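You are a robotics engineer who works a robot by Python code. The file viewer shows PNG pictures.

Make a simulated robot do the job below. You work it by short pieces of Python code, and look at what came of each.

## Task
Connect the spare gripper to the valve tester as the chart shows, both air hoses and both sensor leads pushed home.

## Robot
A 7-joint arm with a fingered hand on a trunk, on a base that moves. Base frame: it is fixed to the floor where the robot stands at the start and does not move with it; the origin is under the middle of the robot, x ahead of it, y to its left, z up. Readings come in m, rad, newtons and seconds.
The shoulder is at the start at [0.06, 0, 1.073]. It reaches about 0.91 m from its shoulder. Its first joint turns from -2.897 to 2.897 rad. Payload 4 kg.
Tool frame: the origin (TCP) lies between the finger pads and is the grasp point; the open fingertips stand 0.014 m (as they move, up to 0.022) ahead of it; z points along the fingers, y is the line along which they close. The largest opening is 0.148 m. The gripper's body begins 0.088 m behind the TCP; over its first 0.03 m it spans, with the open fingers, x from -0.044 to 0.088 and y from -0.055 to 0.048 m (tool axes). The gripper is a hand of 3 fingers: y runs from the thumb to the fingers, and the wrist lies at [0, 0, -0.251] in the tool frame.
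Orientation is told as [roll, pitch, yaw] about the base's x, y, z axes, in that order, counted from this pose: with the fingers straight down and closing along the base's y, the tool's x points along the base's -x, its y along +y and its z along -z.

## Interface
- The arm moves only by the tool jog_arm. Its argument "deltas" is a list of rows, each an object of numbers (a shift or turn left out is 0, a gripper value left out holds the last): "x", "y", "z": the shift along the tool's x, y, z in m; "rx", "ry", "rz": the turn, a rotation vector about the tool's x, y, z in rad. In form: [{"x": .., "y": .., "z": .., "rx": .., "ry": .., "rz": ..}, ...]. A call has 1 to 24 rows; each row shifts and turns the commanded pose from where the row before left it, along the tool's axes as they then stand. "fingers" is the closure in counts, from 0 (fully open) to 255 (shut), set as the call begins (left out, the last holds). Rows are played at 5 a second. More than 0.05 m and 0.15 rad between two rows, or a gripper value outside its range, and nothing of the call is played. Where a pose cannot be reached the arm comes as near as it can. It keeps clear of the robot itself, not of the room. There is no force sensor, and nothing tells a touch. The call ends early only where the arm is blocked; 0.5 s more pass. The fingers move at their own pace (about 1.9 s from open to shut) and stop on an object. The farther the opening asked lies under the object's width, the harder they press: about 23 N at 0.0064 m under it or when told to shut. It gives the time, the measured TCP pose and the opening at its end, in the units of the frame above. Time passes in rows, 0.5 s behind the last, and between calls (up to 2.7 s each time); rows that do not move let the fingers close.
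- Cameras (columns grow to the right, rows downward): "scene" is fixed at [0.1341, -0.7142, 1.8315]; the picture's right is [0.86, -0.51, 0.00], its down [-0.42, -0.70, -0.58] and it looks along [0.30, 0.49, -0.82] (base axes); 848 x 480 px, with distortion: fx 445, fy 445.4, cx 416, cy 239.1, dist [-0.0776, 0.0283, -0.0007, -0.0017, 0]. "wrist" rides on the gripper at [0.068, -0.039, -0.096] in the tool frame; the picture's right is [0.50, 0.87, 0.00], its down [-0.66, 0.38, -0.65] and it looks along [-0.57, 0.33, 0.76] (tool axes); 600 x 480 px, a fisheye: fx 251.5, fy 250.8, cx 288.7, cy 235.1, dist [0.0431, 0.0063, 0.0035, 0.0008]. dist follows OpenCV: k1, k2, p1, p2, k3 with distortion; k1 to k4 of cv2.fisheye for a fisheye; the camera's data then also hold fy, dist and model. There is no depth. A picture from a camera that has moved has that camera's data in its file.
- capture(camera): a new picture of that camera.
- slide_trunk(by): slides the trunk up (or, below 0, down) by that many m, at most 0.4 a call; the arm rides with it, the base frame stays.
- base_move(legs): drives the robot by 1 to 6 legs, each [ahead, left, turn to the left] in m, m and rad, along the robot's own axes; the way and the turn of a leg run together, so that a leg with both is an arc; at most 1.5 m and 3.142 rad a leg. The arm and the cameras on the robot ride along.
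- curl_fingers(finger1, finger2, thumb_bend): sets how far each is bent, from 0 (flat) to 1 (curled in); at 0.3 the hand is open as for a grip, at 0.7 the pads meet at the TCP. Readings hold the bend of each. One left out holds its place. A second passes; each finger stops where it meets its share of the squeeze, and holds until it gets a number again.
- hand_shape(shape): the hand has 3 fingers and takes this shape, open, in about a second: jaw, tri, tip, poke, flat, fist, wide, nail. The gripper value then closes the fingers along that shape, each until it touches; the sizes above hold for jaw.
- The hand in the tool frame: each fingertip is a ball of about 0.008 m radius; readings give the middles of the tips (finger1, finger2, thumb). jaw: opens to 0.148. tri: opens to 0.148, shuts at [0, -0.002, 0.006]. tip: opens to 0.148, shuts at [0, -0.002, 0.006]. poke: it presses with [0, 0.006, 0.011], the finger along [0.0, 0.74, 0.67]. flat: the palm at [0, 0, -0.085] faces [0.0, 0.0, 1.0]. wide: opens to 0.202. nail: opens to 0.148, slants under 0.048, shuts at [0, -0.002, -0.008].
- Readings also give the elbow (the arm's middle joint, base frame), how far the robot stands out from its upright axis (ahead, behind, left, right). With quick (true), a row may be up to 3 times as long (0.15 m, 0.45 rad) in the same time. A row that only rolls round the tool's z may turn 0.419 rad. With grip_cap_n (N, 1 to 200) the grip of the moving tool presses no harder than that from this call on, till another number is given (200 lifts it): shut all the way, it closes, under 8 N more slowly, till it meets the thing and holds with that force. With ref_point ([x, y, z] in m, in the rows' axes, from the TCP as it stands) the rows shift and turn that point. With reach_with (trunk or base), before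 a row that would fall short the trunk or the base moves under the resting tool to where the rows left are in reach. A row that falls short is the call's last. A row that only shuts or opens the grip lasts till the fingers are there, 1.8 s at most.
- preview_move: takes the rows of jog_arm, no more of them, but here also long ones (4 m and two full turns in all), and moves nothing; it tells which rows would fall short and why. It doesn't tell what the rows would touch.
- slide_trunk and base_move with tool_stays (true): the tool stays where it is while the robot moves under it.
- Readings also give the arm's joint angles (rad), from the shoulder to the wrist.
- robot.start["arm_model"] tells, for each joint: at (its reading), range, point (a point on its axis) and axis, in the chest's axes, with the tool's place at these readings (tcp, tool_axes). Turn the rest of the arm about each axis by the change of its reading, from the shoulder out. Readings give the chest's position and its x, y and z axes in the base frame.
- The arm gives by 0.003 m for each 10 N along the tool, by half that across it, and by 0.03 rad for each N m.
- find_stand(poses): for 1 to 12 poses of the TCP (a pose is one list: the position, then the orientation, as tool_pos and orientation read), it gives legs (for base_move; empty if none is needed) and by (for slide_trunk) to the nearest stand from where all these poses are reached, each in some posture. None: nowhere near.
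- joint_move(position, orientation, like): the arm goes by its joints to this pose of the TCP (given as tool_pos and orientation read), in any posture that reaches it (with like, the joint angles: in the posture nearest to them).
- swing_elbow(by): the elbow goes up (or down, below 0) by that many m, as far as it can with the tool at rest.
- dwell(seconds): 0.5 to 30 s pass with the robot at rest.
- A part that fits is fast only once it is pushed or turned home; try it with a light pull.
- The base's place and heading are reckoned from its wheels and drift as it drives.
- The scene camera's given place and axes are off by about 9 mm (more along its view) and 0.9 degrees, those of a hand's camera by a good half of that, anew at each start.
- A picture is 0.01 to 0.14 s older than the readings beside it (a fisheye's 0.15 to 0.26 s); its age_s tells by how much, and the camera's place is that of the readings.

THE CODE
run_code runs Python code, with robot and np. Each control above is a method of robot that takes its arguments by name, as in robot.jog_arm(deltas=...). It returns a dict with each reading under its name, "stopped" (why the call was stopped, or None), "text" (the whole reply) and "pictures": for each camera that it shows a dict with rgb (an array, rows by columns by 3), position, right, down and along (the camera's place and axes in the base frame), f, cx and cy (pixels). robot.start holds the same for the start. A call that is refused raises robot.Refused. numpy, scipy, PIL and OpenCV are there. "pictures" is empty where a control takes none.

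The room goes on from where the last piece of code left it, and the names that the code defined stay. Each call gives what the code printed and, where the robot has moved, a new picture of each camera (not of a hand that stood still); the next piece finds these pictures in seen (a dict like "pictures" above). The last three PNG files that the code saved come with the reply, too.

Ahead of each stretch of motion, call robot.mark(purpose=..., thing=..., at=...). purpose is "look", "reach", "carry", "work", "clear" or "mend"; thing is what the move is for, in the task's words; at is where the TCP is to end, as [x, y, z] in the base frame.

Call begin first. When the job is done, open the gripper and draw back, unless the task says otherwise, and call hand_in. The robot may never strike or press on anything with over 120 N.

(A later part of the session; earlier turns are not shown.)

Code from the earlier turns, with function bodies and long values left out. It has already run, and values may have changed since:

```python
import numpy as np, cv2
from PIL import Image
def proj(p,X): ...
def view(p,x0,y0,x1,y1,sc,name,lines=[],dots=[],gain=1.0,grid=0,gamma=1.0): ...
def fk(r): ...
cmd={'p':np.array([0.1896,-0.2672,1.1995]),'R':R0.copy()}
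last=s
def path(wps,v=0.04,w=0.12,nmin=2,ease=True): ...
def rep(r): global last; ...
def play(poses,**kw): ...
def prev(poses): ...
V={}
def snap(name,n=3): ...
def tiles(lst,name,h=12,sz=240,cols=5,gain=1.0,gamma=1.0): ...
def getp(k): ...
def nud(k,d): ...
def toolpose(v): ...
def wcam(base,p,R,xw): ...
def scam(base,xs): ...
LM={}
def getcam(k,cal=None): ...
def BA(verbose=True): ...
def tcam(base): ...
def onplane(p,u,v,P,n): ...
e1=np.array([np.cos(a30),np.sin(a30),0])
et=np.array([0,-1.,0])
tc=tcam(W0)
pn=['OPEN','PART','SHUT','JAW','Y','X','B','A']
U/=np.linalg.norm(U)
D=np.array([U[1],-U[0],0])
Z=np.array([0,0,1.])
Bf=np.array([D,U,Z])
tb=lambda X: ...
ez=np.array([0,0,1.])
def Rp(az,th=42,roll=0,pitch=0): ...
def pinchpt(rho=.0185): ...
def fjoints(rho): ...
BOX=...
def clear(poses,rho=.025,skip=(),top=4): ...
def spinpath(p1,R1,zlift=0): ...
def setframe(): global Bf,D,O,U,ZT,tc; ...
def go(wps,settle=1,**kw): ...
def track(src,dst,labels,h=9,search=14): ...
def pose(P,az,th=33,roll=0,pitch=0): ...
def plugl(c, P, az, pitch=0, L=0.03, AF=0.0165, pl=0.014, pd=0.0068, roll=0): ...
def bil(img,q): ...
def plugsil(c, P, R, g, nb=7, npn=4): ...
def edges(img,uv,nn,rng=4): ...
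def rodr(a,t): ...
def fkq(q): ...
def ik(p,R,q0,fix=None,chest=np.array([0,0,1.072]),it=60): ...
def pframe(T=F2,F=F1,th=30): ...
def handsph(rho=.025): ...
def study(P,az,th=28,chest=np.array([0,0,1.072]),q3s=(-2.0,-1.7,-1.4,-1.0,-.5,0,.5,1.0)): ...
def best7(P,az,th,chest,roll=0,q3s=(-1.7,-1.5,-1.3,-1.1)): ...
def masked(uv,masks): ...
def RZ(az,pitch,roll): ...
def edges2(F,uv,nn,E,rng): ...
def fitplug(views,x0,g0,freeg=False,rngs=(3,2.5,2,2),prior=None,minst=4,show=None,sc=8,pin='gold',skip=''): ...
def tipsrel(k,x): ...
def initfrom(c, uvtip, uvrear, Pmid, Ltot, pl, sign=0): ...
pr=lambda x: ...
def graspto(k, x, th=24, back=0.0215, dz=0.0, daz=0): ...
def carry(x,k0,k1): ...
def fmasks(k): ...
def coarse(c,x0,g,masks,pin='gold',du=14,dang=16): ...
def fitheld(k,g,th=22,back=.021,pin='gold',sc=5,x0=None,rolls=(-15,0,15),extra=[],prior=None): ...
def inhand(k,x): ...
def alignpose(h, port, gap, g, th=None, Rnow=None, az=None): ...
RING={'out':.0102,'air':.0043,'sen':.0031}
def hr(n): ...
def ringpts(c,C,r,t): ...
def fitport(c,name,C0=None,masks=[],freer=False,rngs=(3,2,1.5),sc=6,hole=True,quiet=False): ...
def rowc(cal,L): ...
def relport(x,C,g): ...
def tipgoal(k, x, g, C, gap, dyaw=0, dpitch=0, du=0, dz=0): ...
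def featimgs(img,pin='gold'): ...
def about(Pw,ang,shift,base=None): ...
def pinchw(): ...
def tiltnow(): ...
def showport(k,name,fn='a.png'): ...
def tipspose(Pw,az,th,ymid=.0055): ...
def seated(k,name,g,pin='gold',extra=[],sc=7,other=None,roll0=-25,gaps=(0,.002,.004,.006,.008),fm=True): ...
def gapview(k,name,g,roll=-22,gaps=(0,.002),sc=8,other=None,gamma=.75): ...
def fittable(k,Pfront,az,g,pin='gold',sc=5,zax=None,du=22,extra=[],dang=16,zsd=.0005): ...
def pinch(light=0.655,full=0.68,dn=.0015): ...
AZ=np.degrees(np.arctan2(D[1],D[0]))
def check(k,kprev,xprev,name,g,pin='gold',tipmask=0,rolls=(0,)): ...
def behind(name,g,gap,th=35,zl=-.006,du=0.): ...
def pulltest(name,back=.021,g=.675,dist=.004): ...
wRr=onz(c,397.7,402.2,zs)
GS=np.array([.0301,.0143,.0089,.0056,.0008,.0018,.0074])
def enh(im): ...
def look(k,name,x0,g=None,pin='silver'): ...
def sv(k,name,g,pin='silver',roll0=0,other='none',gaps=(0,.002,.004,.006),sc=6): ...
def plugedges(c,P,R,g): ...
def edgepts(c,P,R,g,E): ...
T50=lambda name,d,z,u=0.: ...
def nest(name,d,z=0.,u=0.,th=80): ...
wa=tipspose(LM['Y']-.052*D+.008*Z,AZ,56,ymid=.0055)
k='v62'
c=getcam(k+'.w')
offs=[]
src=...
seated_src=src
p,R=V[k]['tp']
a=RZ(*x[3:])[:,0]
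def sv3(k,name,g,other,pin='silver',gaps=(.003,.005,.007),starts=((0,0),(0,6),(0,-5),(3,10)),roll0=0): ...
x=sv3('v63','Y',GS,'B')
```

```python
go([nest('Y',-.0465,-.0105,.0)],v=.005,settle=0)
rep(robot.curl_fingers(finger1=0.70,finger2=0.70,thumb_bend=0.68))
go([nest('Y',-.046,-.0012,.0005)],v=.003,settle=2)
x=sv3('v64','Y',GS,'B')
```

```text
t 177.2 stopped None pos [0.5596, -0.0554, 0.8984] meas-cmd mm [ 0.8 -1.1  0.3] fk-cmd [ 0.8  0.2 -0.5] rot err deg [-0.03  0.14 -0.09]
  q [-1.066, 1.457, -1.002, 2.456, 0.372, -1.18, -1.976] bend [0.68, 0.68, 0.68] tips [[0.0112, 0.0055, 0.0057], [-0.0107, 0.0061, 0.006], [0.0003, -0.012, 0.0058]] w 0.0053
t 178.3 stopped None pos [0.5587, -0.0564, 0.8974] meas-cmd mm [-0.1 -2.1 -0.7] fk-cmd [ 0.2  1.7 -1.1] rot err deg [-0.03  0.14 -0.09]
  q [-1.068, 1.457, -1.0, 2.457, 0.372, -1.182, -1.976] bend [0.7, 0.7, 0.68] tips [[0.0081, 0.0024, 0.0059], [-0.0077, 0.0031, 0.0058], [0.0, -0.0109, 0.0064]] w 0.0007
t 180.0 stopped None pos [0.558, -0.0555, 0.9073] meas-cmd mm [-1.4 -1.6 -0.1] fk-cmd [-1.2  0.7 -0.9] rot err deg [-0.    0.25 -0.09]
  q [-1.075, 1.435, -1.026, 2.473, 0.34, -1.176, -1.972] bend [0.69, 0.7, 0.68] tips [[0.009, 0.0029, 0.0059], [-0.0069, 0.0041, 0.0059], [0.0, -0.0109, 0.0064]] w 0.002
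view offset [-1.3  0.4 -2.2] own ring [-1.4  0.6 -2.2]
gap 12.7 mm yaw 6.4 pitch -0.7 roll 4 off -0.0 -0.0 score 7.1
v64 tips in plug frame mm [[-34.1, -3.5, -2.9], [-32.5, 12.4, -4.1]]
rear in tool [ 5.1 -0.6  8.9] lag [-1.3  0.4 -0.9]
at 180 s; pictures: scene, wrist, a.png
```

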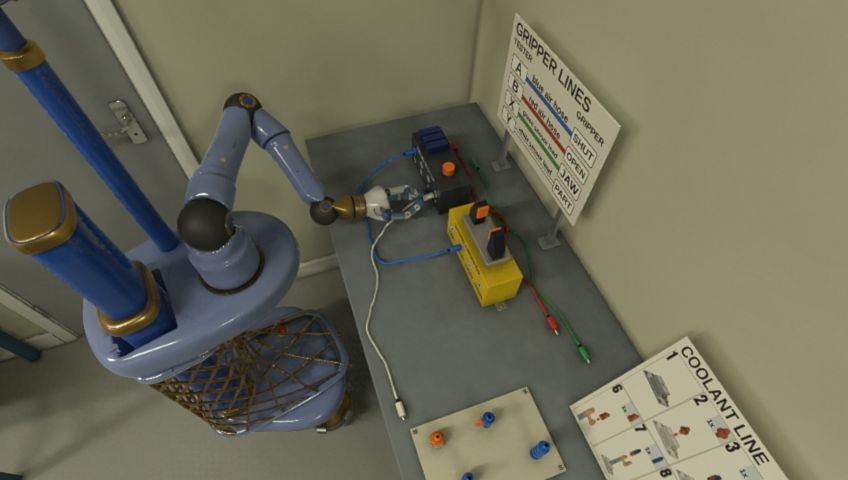

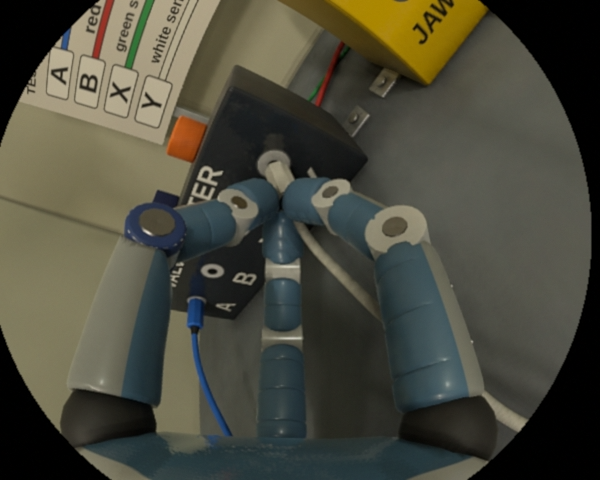

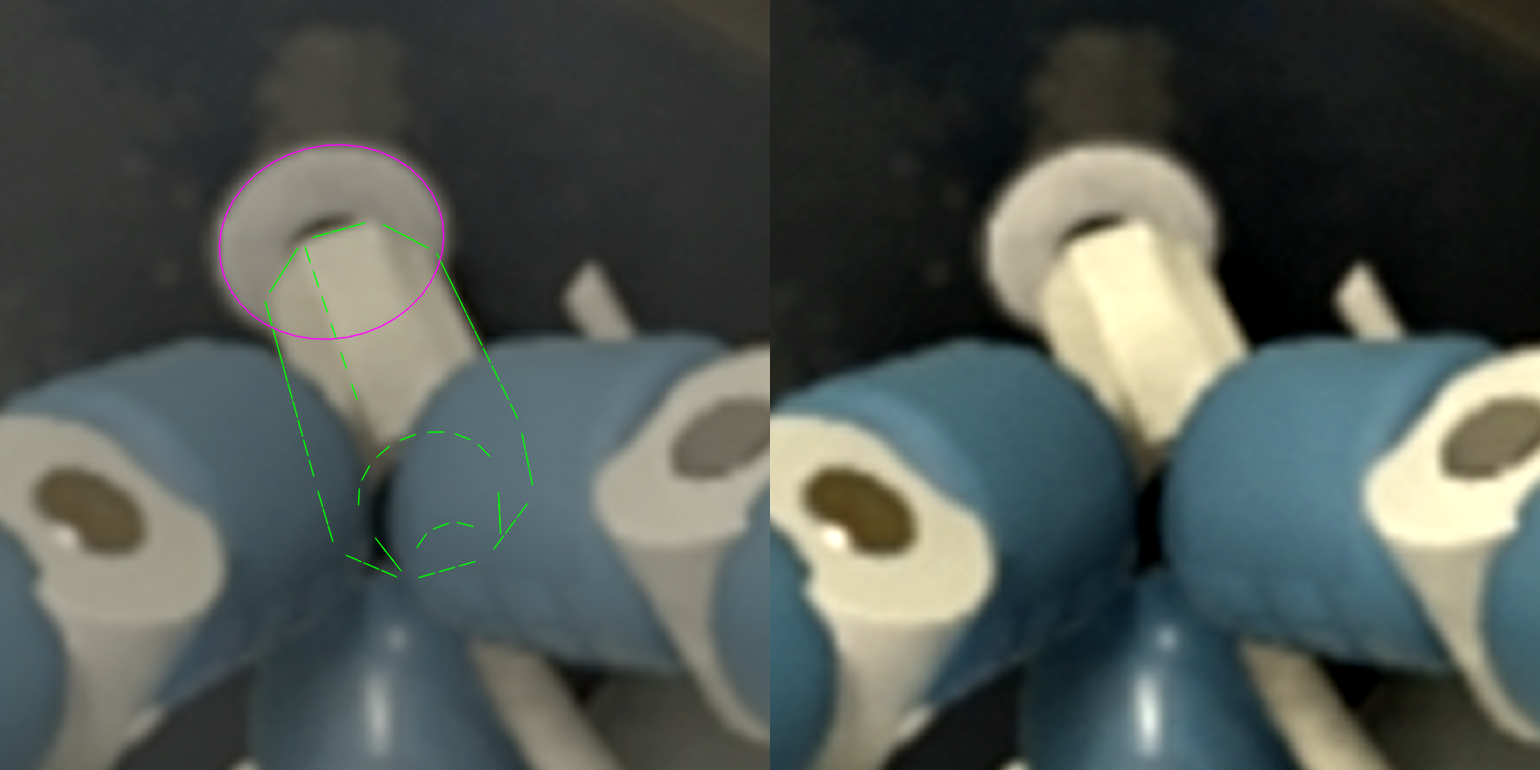

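```python
rep(robot.curl_fingers(finger1=0.625,finger2=0.625,thumb_bend=0.62))
go([nest('Y',-.040,-.007,.0)],v=.005,settle=2)
x=sv3('v65','Y',GS,'B',starts=((0,6),(3,10),(3,14),(-2,10)),gaps=(.006,.008))
```

```text
t 180.9 stopped None pos [0.56, -0.0536, 0.9063] meas-cmd mm [ 0.6  0.3 -1.1] fk-cmd [ 0.   0.2 -0.9] rot err deg [-0.03  0.14 -0.09]
  q [-1.073, 1.435, -1.026, 2.47, 0.342, -1.175, -1.974] bend [0.62, 0.62, 0.62] tips [[0.0196, 0.0108, 0.0049], [-0.0205, 0.0111, 0.0052], [-0.0006, -0.0238, 0.0056]] w 0.0235
t 181.8 stopped None pos [0.5649, -0.0575, 0.9014] meas-cmd mm [-0.3 -1.8 -0.2] fk-cmd [-0.8 -0.  -0.3] rot err deg [-0.03  0.14 -0.09]
  q [-1.058, 1.452, -1.019, 2.447, 0.351, -1.175, -1.974] bend [0.62, 0.62, 0.62] tips [[0.0195, 0.0115, 0.0055], [-0.0205, 0.0111, 0.0052], [-0.0006, -0.0238, 0.0056]] w 0.0242
view offset [-1.4  0.6 -1.8] own ring [-1.5  0.8 -1.7]
gap 8.2 mm yaw 2.6 pitch 11.7 roll 3 off 0.0 0.5 score 7.7
v65 tips in plug frame mm [[-36.7, -18.5, -7.6], [-35.0, 21.5, -7.5]]
rear in tool [0.8 2.1 7.9] lag [-0.8 -0.2 -0.3]
at 182 s; pictures: scene, wrist, a.png
```

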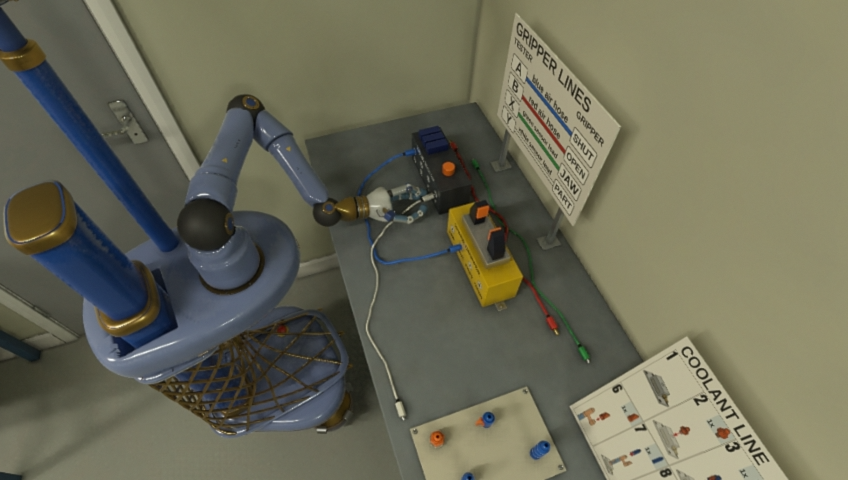

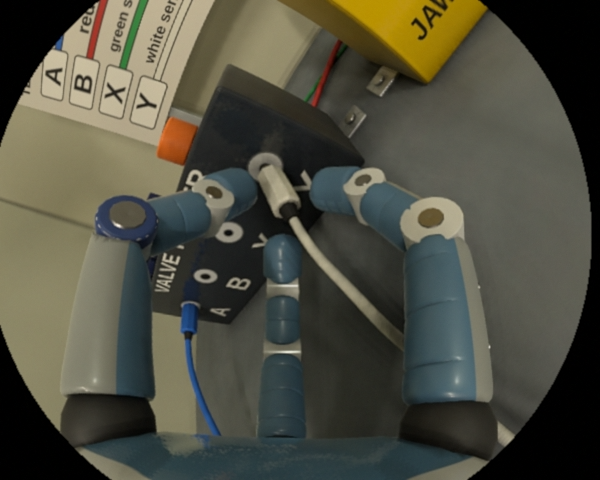

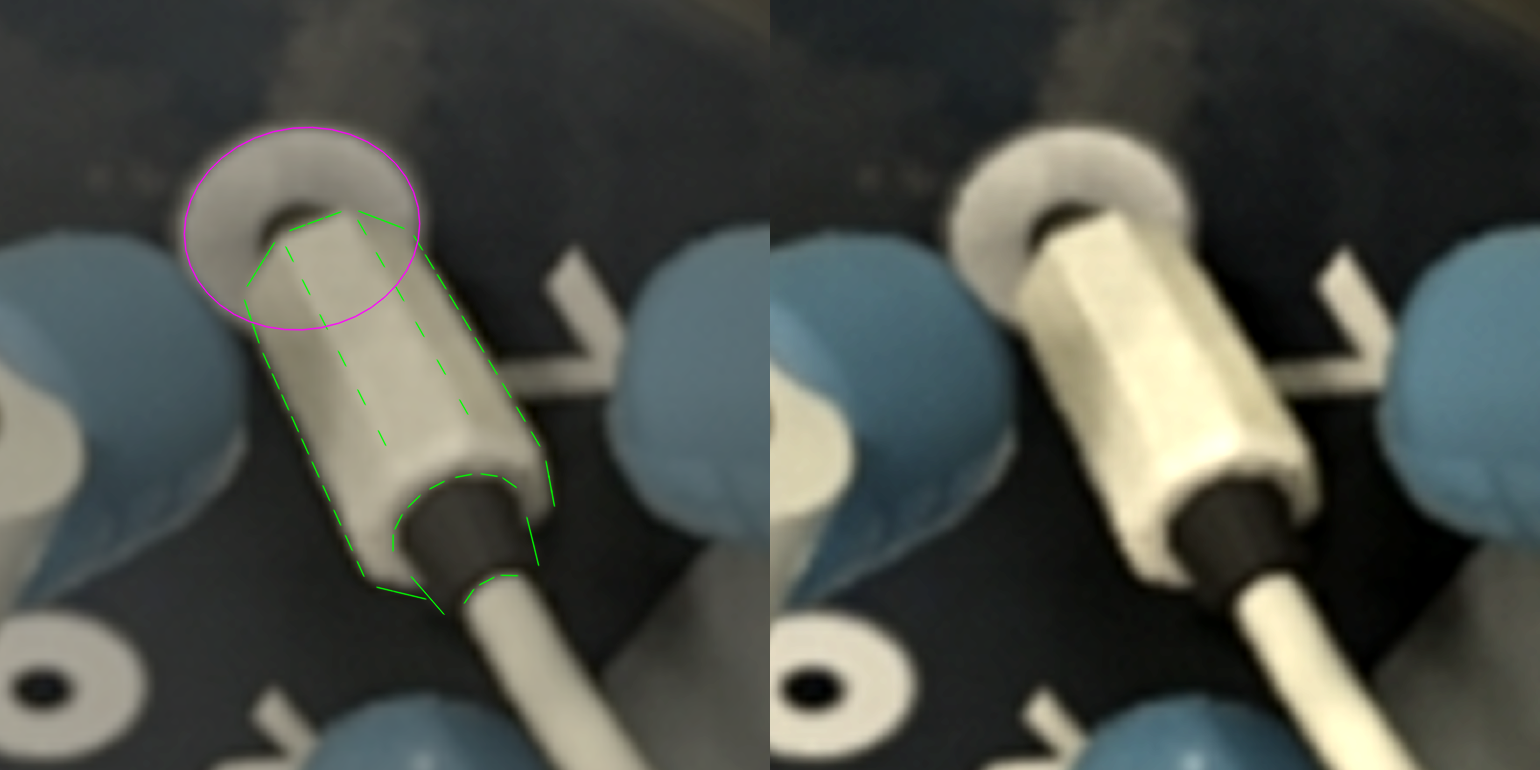

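```python
k='v65';a=RZ(*x[3:])[:,0];Pg=x[:3]-.0235*a;p,R=V[k]['tp'];sh=Pg-(p+R@np.array([0,0,.006]));print(Bf@sh*1e3)
go([(cmd['p']+sh,None)],v=.005,settle=0)
rep(robot.curl_fingers(finger1=0.675,finger2=0.675,thumb_bend=0.672))
Pc=LM['Y']+Bf.T@np.array([-.0014,.0007,-.0018]);e=Bf@(Pg-Pc);print(e*1e3)
go([(cmd['p']-e[1]*U-e[2]*Z+.0003*D+.0004*Z,None)],v=.003,settle=2)
x=sv3('v66','Y',GS,'B',starts=((0,0),(0,6),(3,10),(0,-4)),gaps=(.006,.008))
```

```text
[ 7.987  -0.528  -1.1057]
t 182.5 stopped None pos [0.572, -0.0597, 0.9015] meas-cmd mm [-0.9 -1.7  1. ] fk-cmd [ 0.2  0.1 -0.7] rot err deg [-0.03  0.14 -0.09]
  q [-1.042, 1.456, -1.026, 2.419, 0.342, -1.162, -1.976] bend [0.62, 0.62, 0.62] tips [[0.0195, 0.0115, 0.0055], [-0.0205, 0.0111, 0.0052], [-0.0006, -0.0238, 0.0056]] w 0.0242
t 183.8 stopped None pos [0.5715, -0.0596, 0.9016] meas-cmd mm [-1.4 -1.6  1.1] fk-cmd [-0.7 -0.6 -0.5] rot err deg [-0.03  0.14 -0.09]
  q [-1.042, 1.456, -1.026, 2.421, 0.342, -1.162, -1.976] bend [0.66, 0.67, 0.67] tips [[0.012, 0.0061, 0.0055], [-0.0112, 0.0062, 0.0059], [-0.0008, -0.0145, 0.0061]] w 0.0087
[-30.9374  -1.5977  -6.4839]
t 185.3 stopped None pos [0.5737, -0.0579, 0.9064] meas-cmd mm [ 0.2 -1.4 -1. ] fk-cmd [-0.5 -0.5 -0.4] rot err deg [ 0.05  0.24 -0.15]
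  q [-1.049, 1.44, -1.044, 2.429, 0.321, -1.157, -1.974] bend [0.67, 0.67, 0.67] tips [[0.0123, 0.006, 0.0046], [-0.0112, 0.0062, 0.0059], [-0.0008, -0.0145, 0.0061]] w 0.0083
view offset [-1.5  0.7 -1.4] own ring [-1.7  1.  -1.3]
gap 5.2 mm yaw -0.9 pitch -0.2 roll -0 off 1.3 -1.5 score 5.8
v66 tips in plug frame mm [[-27.3, -14.2, -4.5], [-26.4, 9.3, -4.9]]
rear in tool [-1.9  2.   1.3] lag [-0.4 -0.6 -0.4]
at 185 s; pictures: scene, wrist, a.png
```

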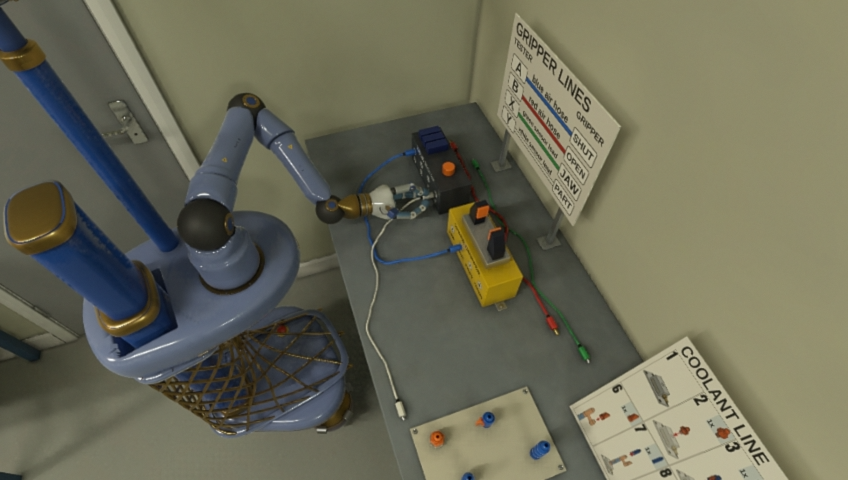

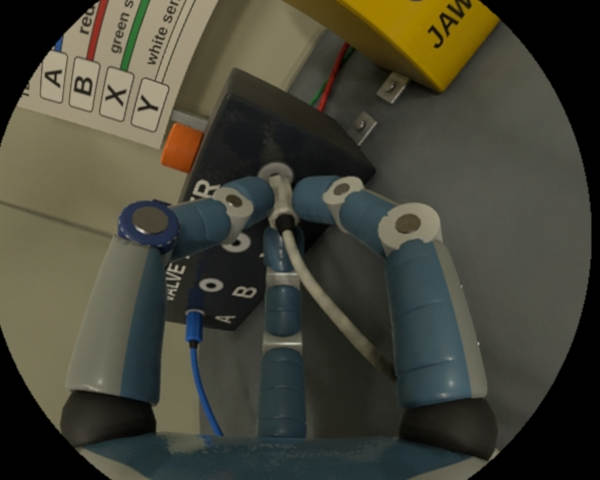

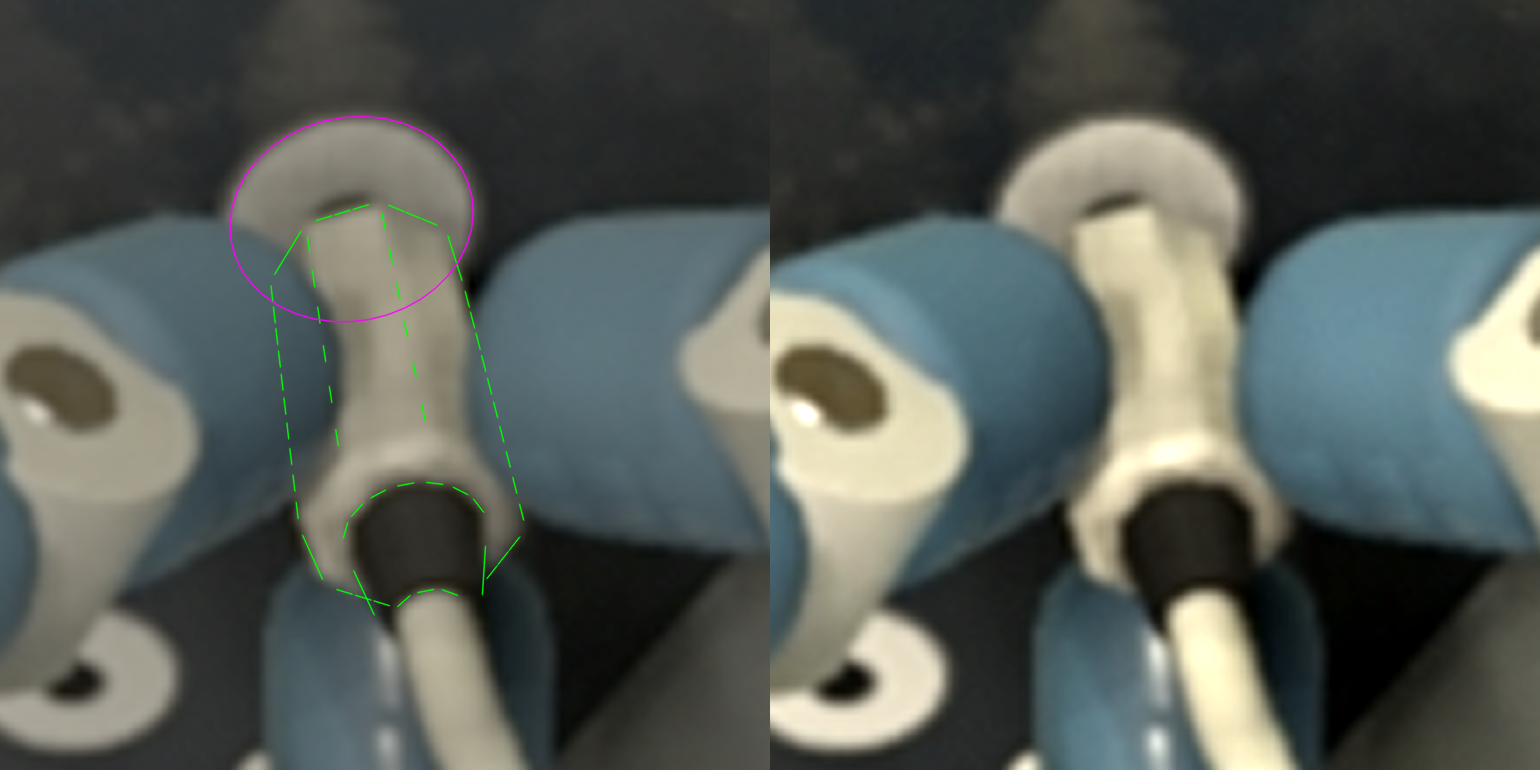

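```python
robot.mark(purpose='work',thing='push the white sensor lead home in port Y',at=list(map(float,cmd['p']+.014*D)))
rep(robot.curl_fingers(finger1=0.725,finger2=0.725,thumb_bend=0.725))
go([(cmd['p']+.007*D,None)],v=.003,settle=2)
x=sv3('v67','Y',GS,'B',starts=((0,0),(0,5),(0,-4)),gaps=(.0,.003,.006))
```

```text
t 186.2 stopped None pos [0.5721, -0.0574, 0.9079] meas-cmd mm [-1.4 -0.9  0.5] fk-cmd [-1.7 -0.2 -0.4] rot err deg [ 0.05  0.24 -0.15]
  q [-1.051, 1.438, -1.042, 2.431, 0.323, -1.155, -1.974] bend [0.66, 0.66, 0.7] tips [[0.0106, 0.0074, 0.0082], [-0.0118, 0.0082, 0.0083], [0.0011, -0.0105, 0.0082]] w 0.0068
t 187.7 stopped None pos [0.5758, -0.0581, 0.9088] meas-cmd mm [-4.5 -0.1  1.4] fk-cmd [-4.4 -1.   1.4] rot err deg [ 0.05  0.24 -0.15]
  q [-1.044, 1.438, -1.051, 2.419, 0.312, -1.148, -1.976] bend [0.66, 0.66, 0.7] tips [[0.0122, 0.0065, 0.0082], [-0.0118, 0.0082, 0.0083], [0.0, -0.0097, 0.0069]] w 0.0059
view offset [-0.6 -0.  -1.7] own ring [-0.5 -0.3 -1.6]
gap 3.3 mm yaw -0.4 pitch 3.5 roll 2 off 1.0 -0.1 score 7.8
v67 tips in plug frame mm [[-24.1, -14.0, -3.1], [-24.5, 10.0, -4.8]]
rear in tool [-1.8  4.9  1.7] lag [-4.1 -1.9  1.4]
at 188 s; pictures: scene, wrist, a.png
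```

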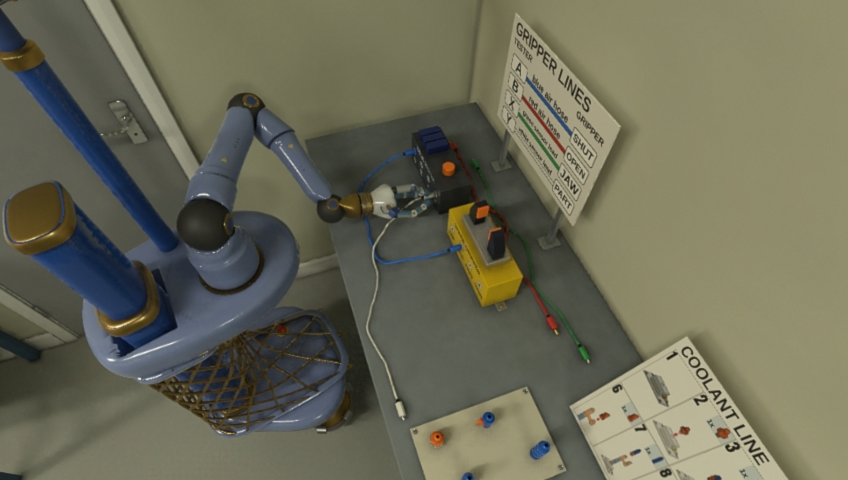

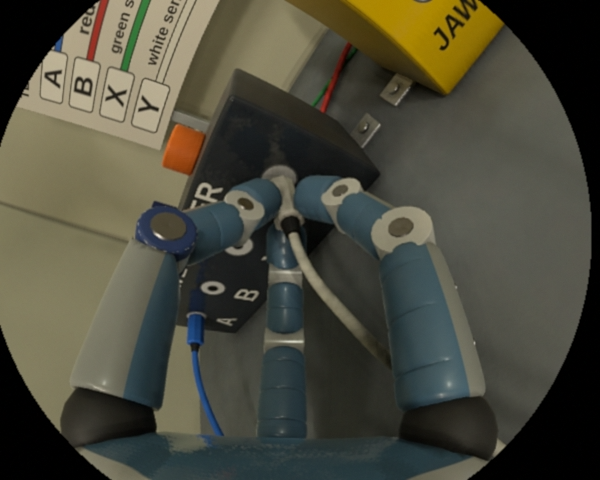

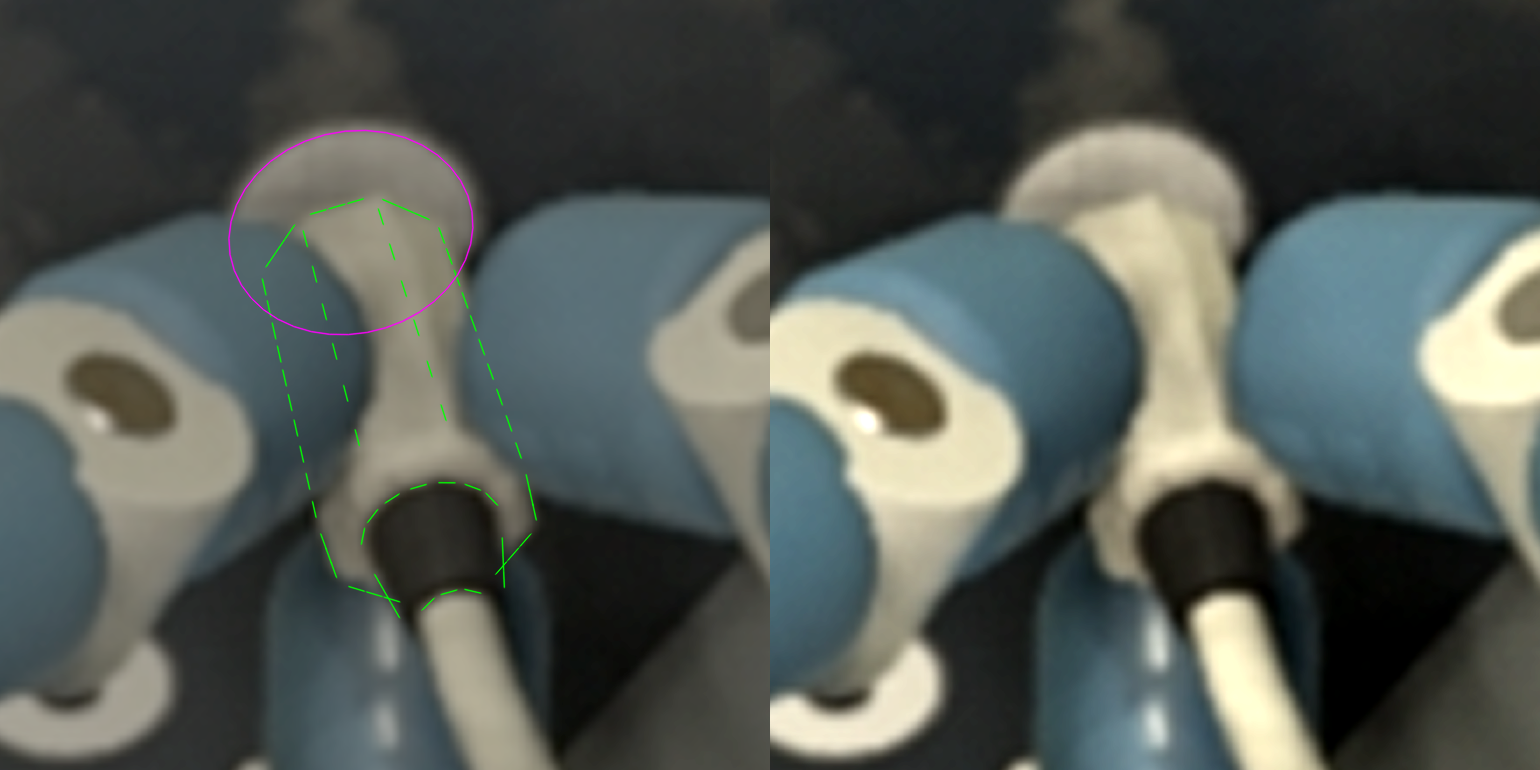

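```python
go([(cmd['p']+.007*D+.0005*Z+.0005*U,None)],v=.003,settle=2)
x=sv3('v68','Y',GS,'B',starts=((0,0),(0,4),(0,-4)),gaps=(.0,.002,.004))
```

```text
t 189.2 stopped None pos [0.5811, -0.059, 0.9079] meas-cmd mm [-6.2  0.1 -0. ] fk-cmd [-6.5 -0.8  1.5] rot err deg [ 0.02  0.07 -0.09]
  q [-1.038, 1.438, -1.056, 2.403, 0.309, -1.136, -1.977] bend [0.66, 0.66, 0.7] tips [[0.0122, 0.0065, 0.0082], [-0.0121, 0.0095, 0.008], [0.0004, -0.0083, 0.0068]] w 0.0051
view offset [-0.4 -0.3 -1.9] own ring [-0.4 -0.4 -2.1]
gap 0.5 mm yaw -1.4 pitch 2.7 roll 2 off 0.2 -0.0 score 7.7
v68 tips in plug frame mm [[-21.9, -13.2, -3.3], [-23.2, 11.1, -6.1]]
rear in tool [-1.1  5.1 -0.3] lag [-6.2 -2.2  1.5]
at 189 s; pictures: scene, wrist, a.png
```

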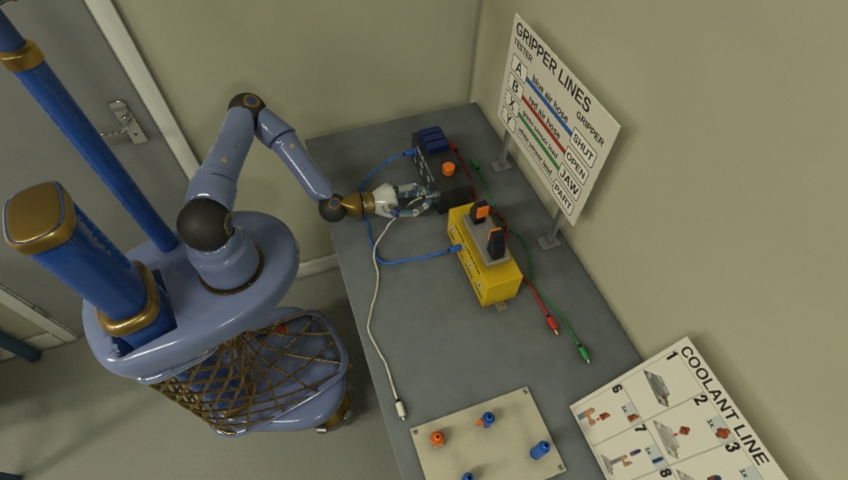

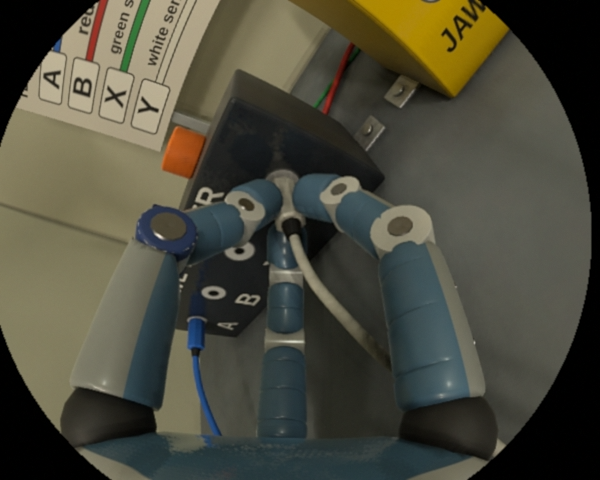

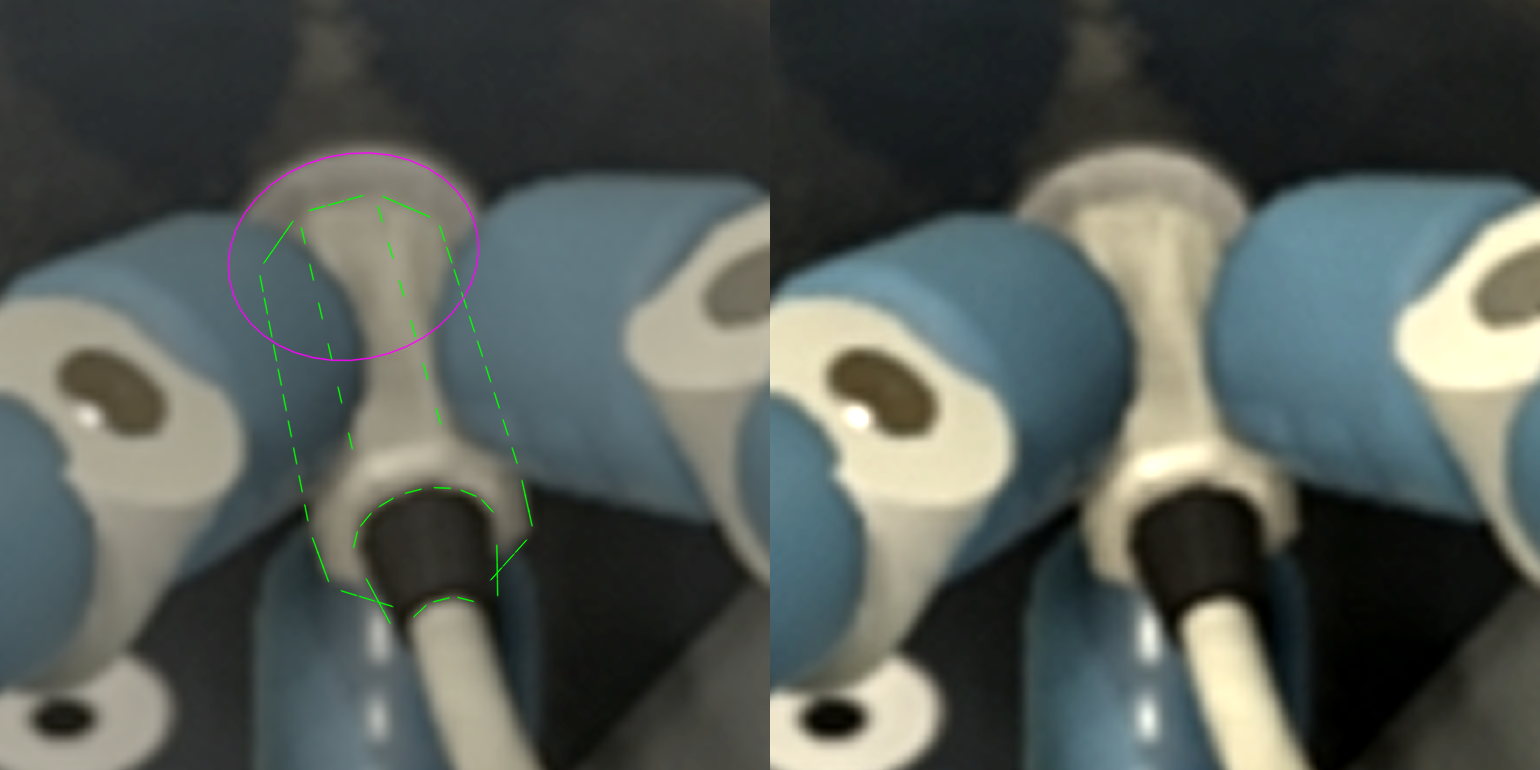

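```python
go([(cmd['p']+.003*D,None)],v=.002,settle=2)
x=sv3('v69','Y',GS,'B',starts=((0,0),(0,3)),gaps=(.0,.002))
```

```text
t 190.1 stopped None pos [0.5836, -0.0591, 0.9108] meas-cmd mm [-6.6  0.7  2.9] fk-cmd [-7.  -1.2  1.7] rot err deg [ 0.02  0.07 -0.09]
  q [-1.031, 1.438, -1.059, 2.395, 0.304, -1.134, -1.977] bend [0.66, 0.66, 0.7] tips [[0.0122, 0.007, 0.008], [-0.0121, 0.0095, 0.008], [0.0004, -0.0083, 0.0068]] w 0.0038
view offset [-0.2 -0.4 -1.9] own ring [-0.  -0.8 -1.9]
gap 0.1 mm yaw -0.9 pitch 1.8 roll 3 off 0.1 -0.1 score 7.9
v69 tips in plug frame mm [[-20.1, -13.0, -3.3], [-20.9, 11.3, -5.7]]
rear in tool [-0.9  5.8 -2.3] lag [-6.5 -2.7  1.7]
at 190 s; pictures: scene, wrist, a.png
```

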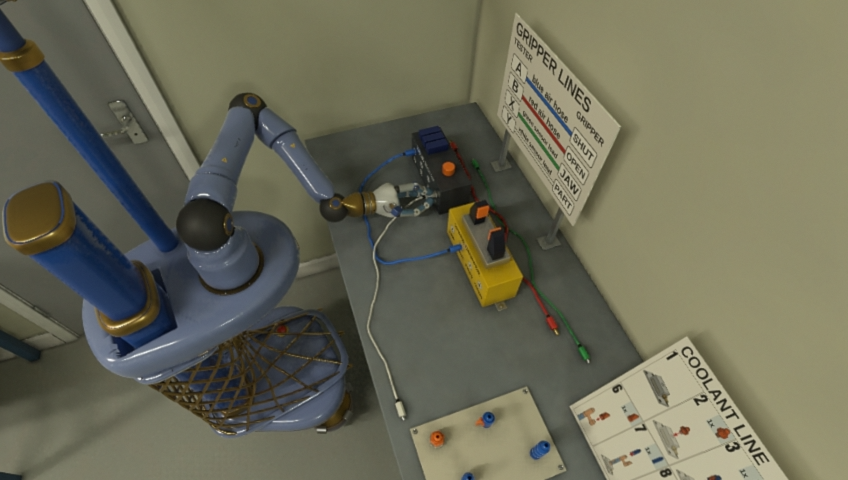

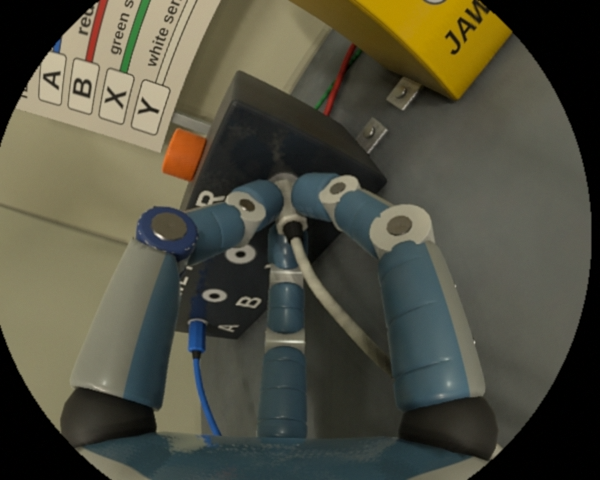

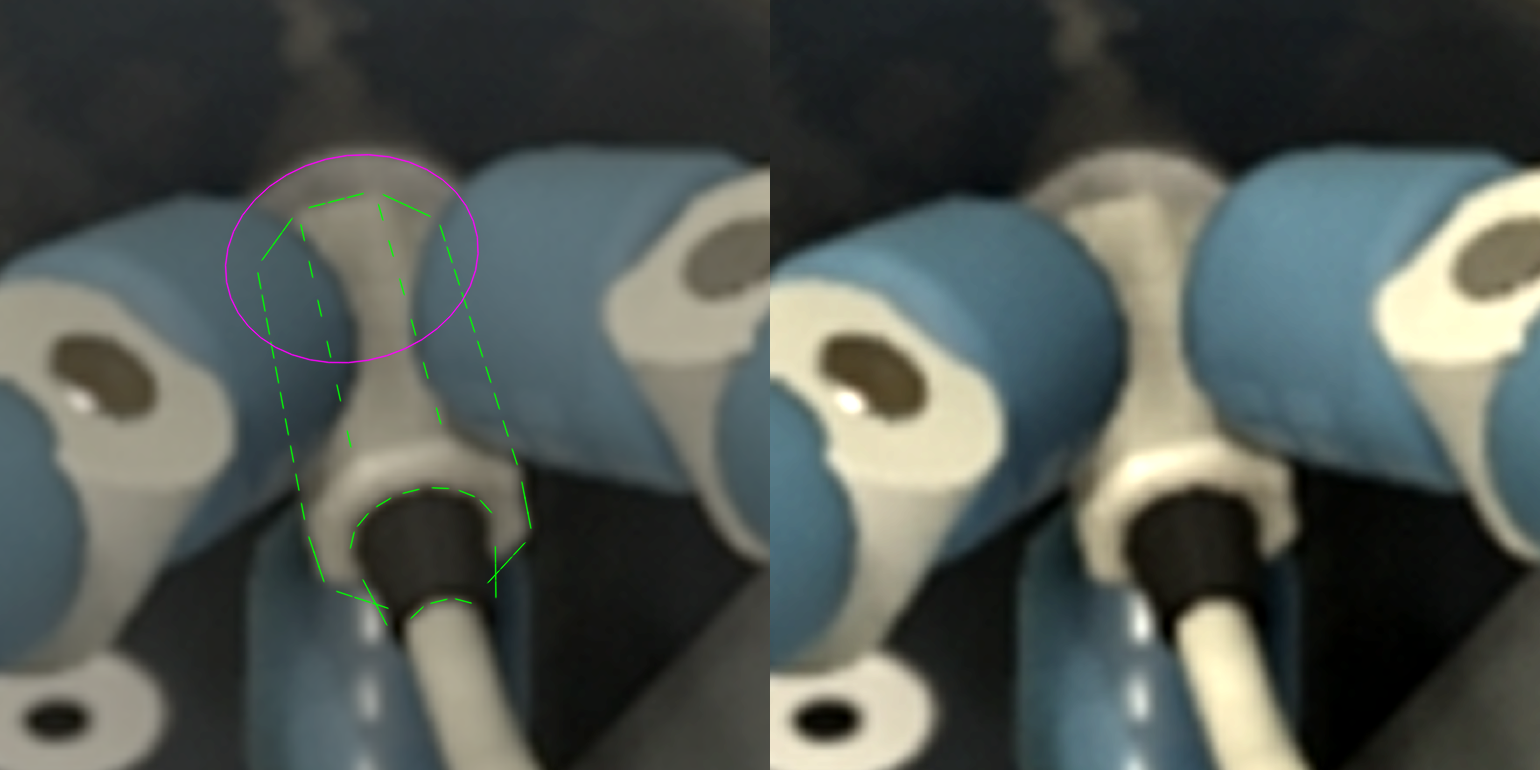

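```python
robot.mark(purpose='work',thing='light pull on the white sensor lead in port Y',at=list(map(float,cmd['p']-.0085*D)))
go([(cmd['p']-.0085*D,None)],v=.003,settle=2)
x=sv3('v70','Y',GS,'B',starts=((0,0),(0,3)),gaps=(.0,.002))
```

```text
t 191.6 stopped None pos [0.5826, -0.0603, 0.9094] meas-cmd mm [ 0.7 -2.4  1.5] fk-cmd [ 0.6 -1.9  1.1] rot err deg [-0.08 -0.08 -0.15]
  q [-1.038, 1.44, -1.056, 2.402, 0.312, -1.138, -1.976] bend [0.66, 0.66, 0.7] tips [[0.0124, 0.0053, 0.0086], [-0.0121, 0.0095, 0.008], [-0.0006, -0.0104, 0.0063]] w 0.0039
view offset [-0.6 -0.2 -2. ] own ring [-0.4 -0.5 -2. ]
gap -0.1 mm yaw -0.6 pitch 2.0 roll 4 off 0.6 -0.1 score 8.3
v70 tips in plug frame mm [[-20.0, -13.4, -2.3], [-21.6, 11.1, -6.3]]
rear in tool [-1.   5.1 -1.7] lag [ 1.  -1.7  1.1]
at 192 s; pictures: scene, wrist, a.png
```

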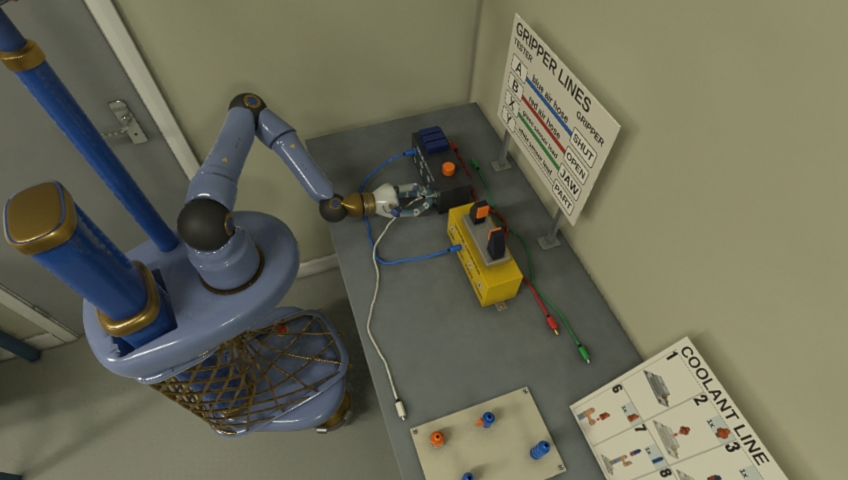

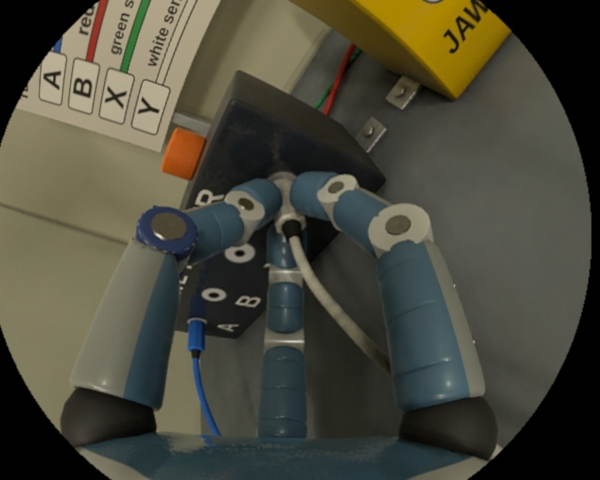

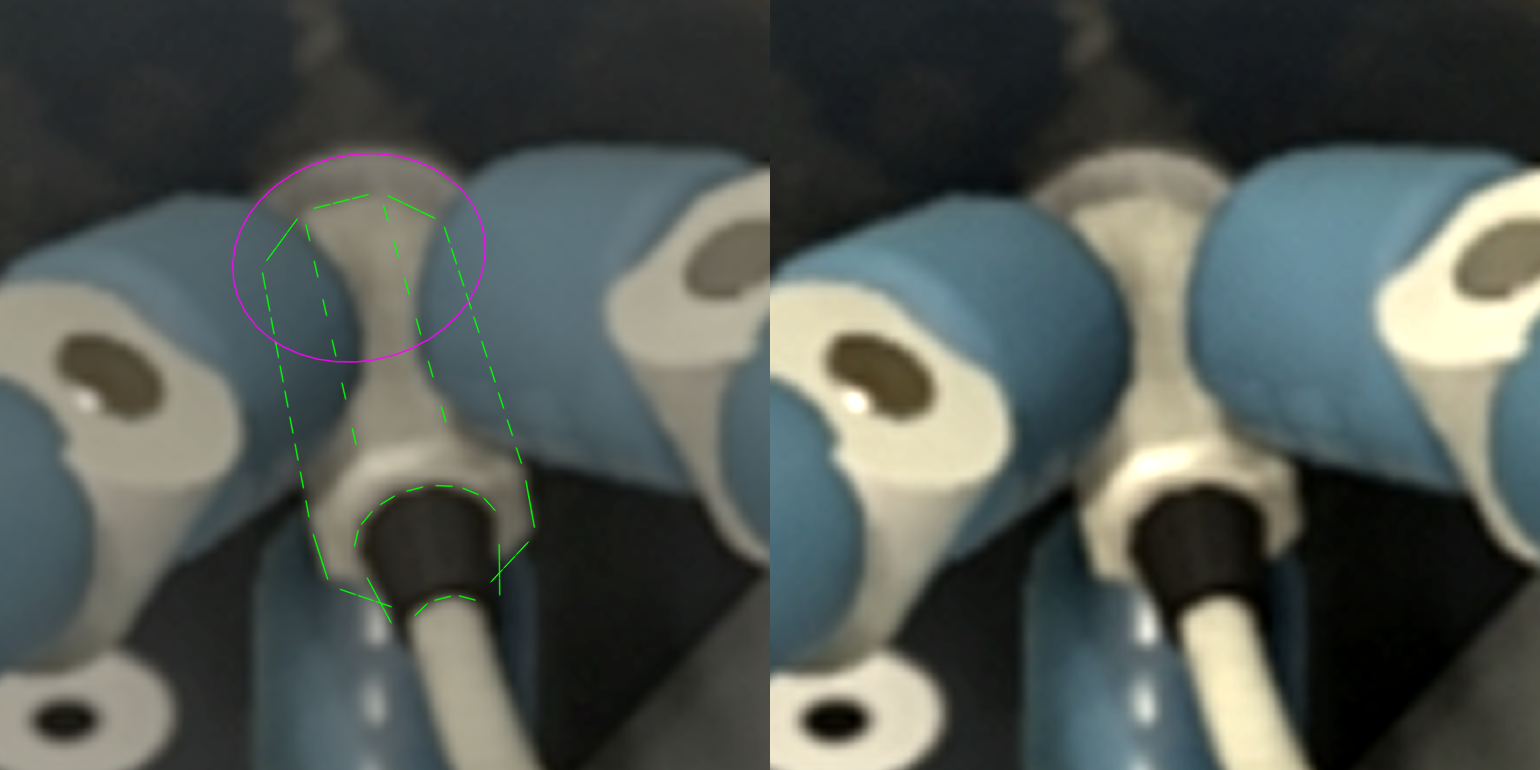

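```python
c=getcam('v70.s');view(c,382,388,422,428,16,'a.png',grid=5)
aR=-103.5;PR=wRr+.008*RZ(aR,0,0)[:,0]
BOX['plugY']=([-.04,tb(LM['Y'])[1]-.008,.046],[0,tb(LM['Y'])[1]+.008,.064])
w1=nest('Y',-.05,.018,th=76);w2=tipspose(LM['Y']-.055*D+.05*Z-.005*U,AZ-2,55,ymid=0)
w3=pose([.40,-.27,.97],-60,35);w4=pose(PR+[0,0,.028],aR,30)
ps=path([w1,w2,w3,w4],v=.04,w=.13);print(len(ps));clear(ps,top=6)
clear([pose(PR,aR,30)],top=4)
q=np.array(last['joint angles'])
for i,(p,R) in enumerate(ps):
    q,pt=ik(p,R,q)
    if i%3==0 or i==len(ps)-1: print(i,q.round(2),pt[3].round(2))
r=prev(ps)
```

```text
20
clear [('plugY', (0.0043, 'f12', 0)), ('table', (0.0244, 'f22', 19)), ('tester', (0.031, 'f12', 0)), ('plate', (0.0519, 'f22', 19)), ('nozzles', (0.0637, 'th0', 19)), ('button', (0.0681, 'f22', 0))]
clear [('table', (-0.0036, 'f22', 0)), ('plate', (0.0451, 'f22', 0)), ('nozzles', (0.0635, 'th0', 0)), ('yellow', (0.2313, 'palm-0.12', 0))]
0 [-1.07  1.39 -1.08  2.46  0.25 -1.15 -1.97] [0.25 0.28 1.11]
3 [-1.13  0.98 -1.35  2.49 -0.43 -0.82 -1.92] [0.21 0.24 1.25]
6 [-1.15  0.65 -1.39  2.42 -0.76 -0.32 -1.71] [0.18 0.18 1.34]
9 [-0.87  0.26 -1.3   2.4  -0.94  0.07 -1.69] [0.15 0.05 1.4 ]
12 [-0.25  0.19 -0.93  2.3  -0.61  0.25 -2.03] [ 0.15 -0.01  1.4 ]
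15 [ 0.19  0.35 -0.74  2.18 -0.33  0.24 -2.2 ] [ 0.19 -0.05  1.38]
18 [ 0.54  0.57 -0.6   1.98 -0.16  0.28 -2.22] [ 0.23 -0.12  1.34]
19 [ 0.57  0.6  -0.59  1.95 -0.15  0.29 -2.22] [ 0.23 -0.13  1.33]
every row is in reach
fingertips at the last pose, as now bent (base frame): [[0.234, -0.491, 0.888], [0.258, -0.493, 0.886], [0.243, -0.506, 0.896]]
at 192 s; pictures: scene, wrist, a.png
```

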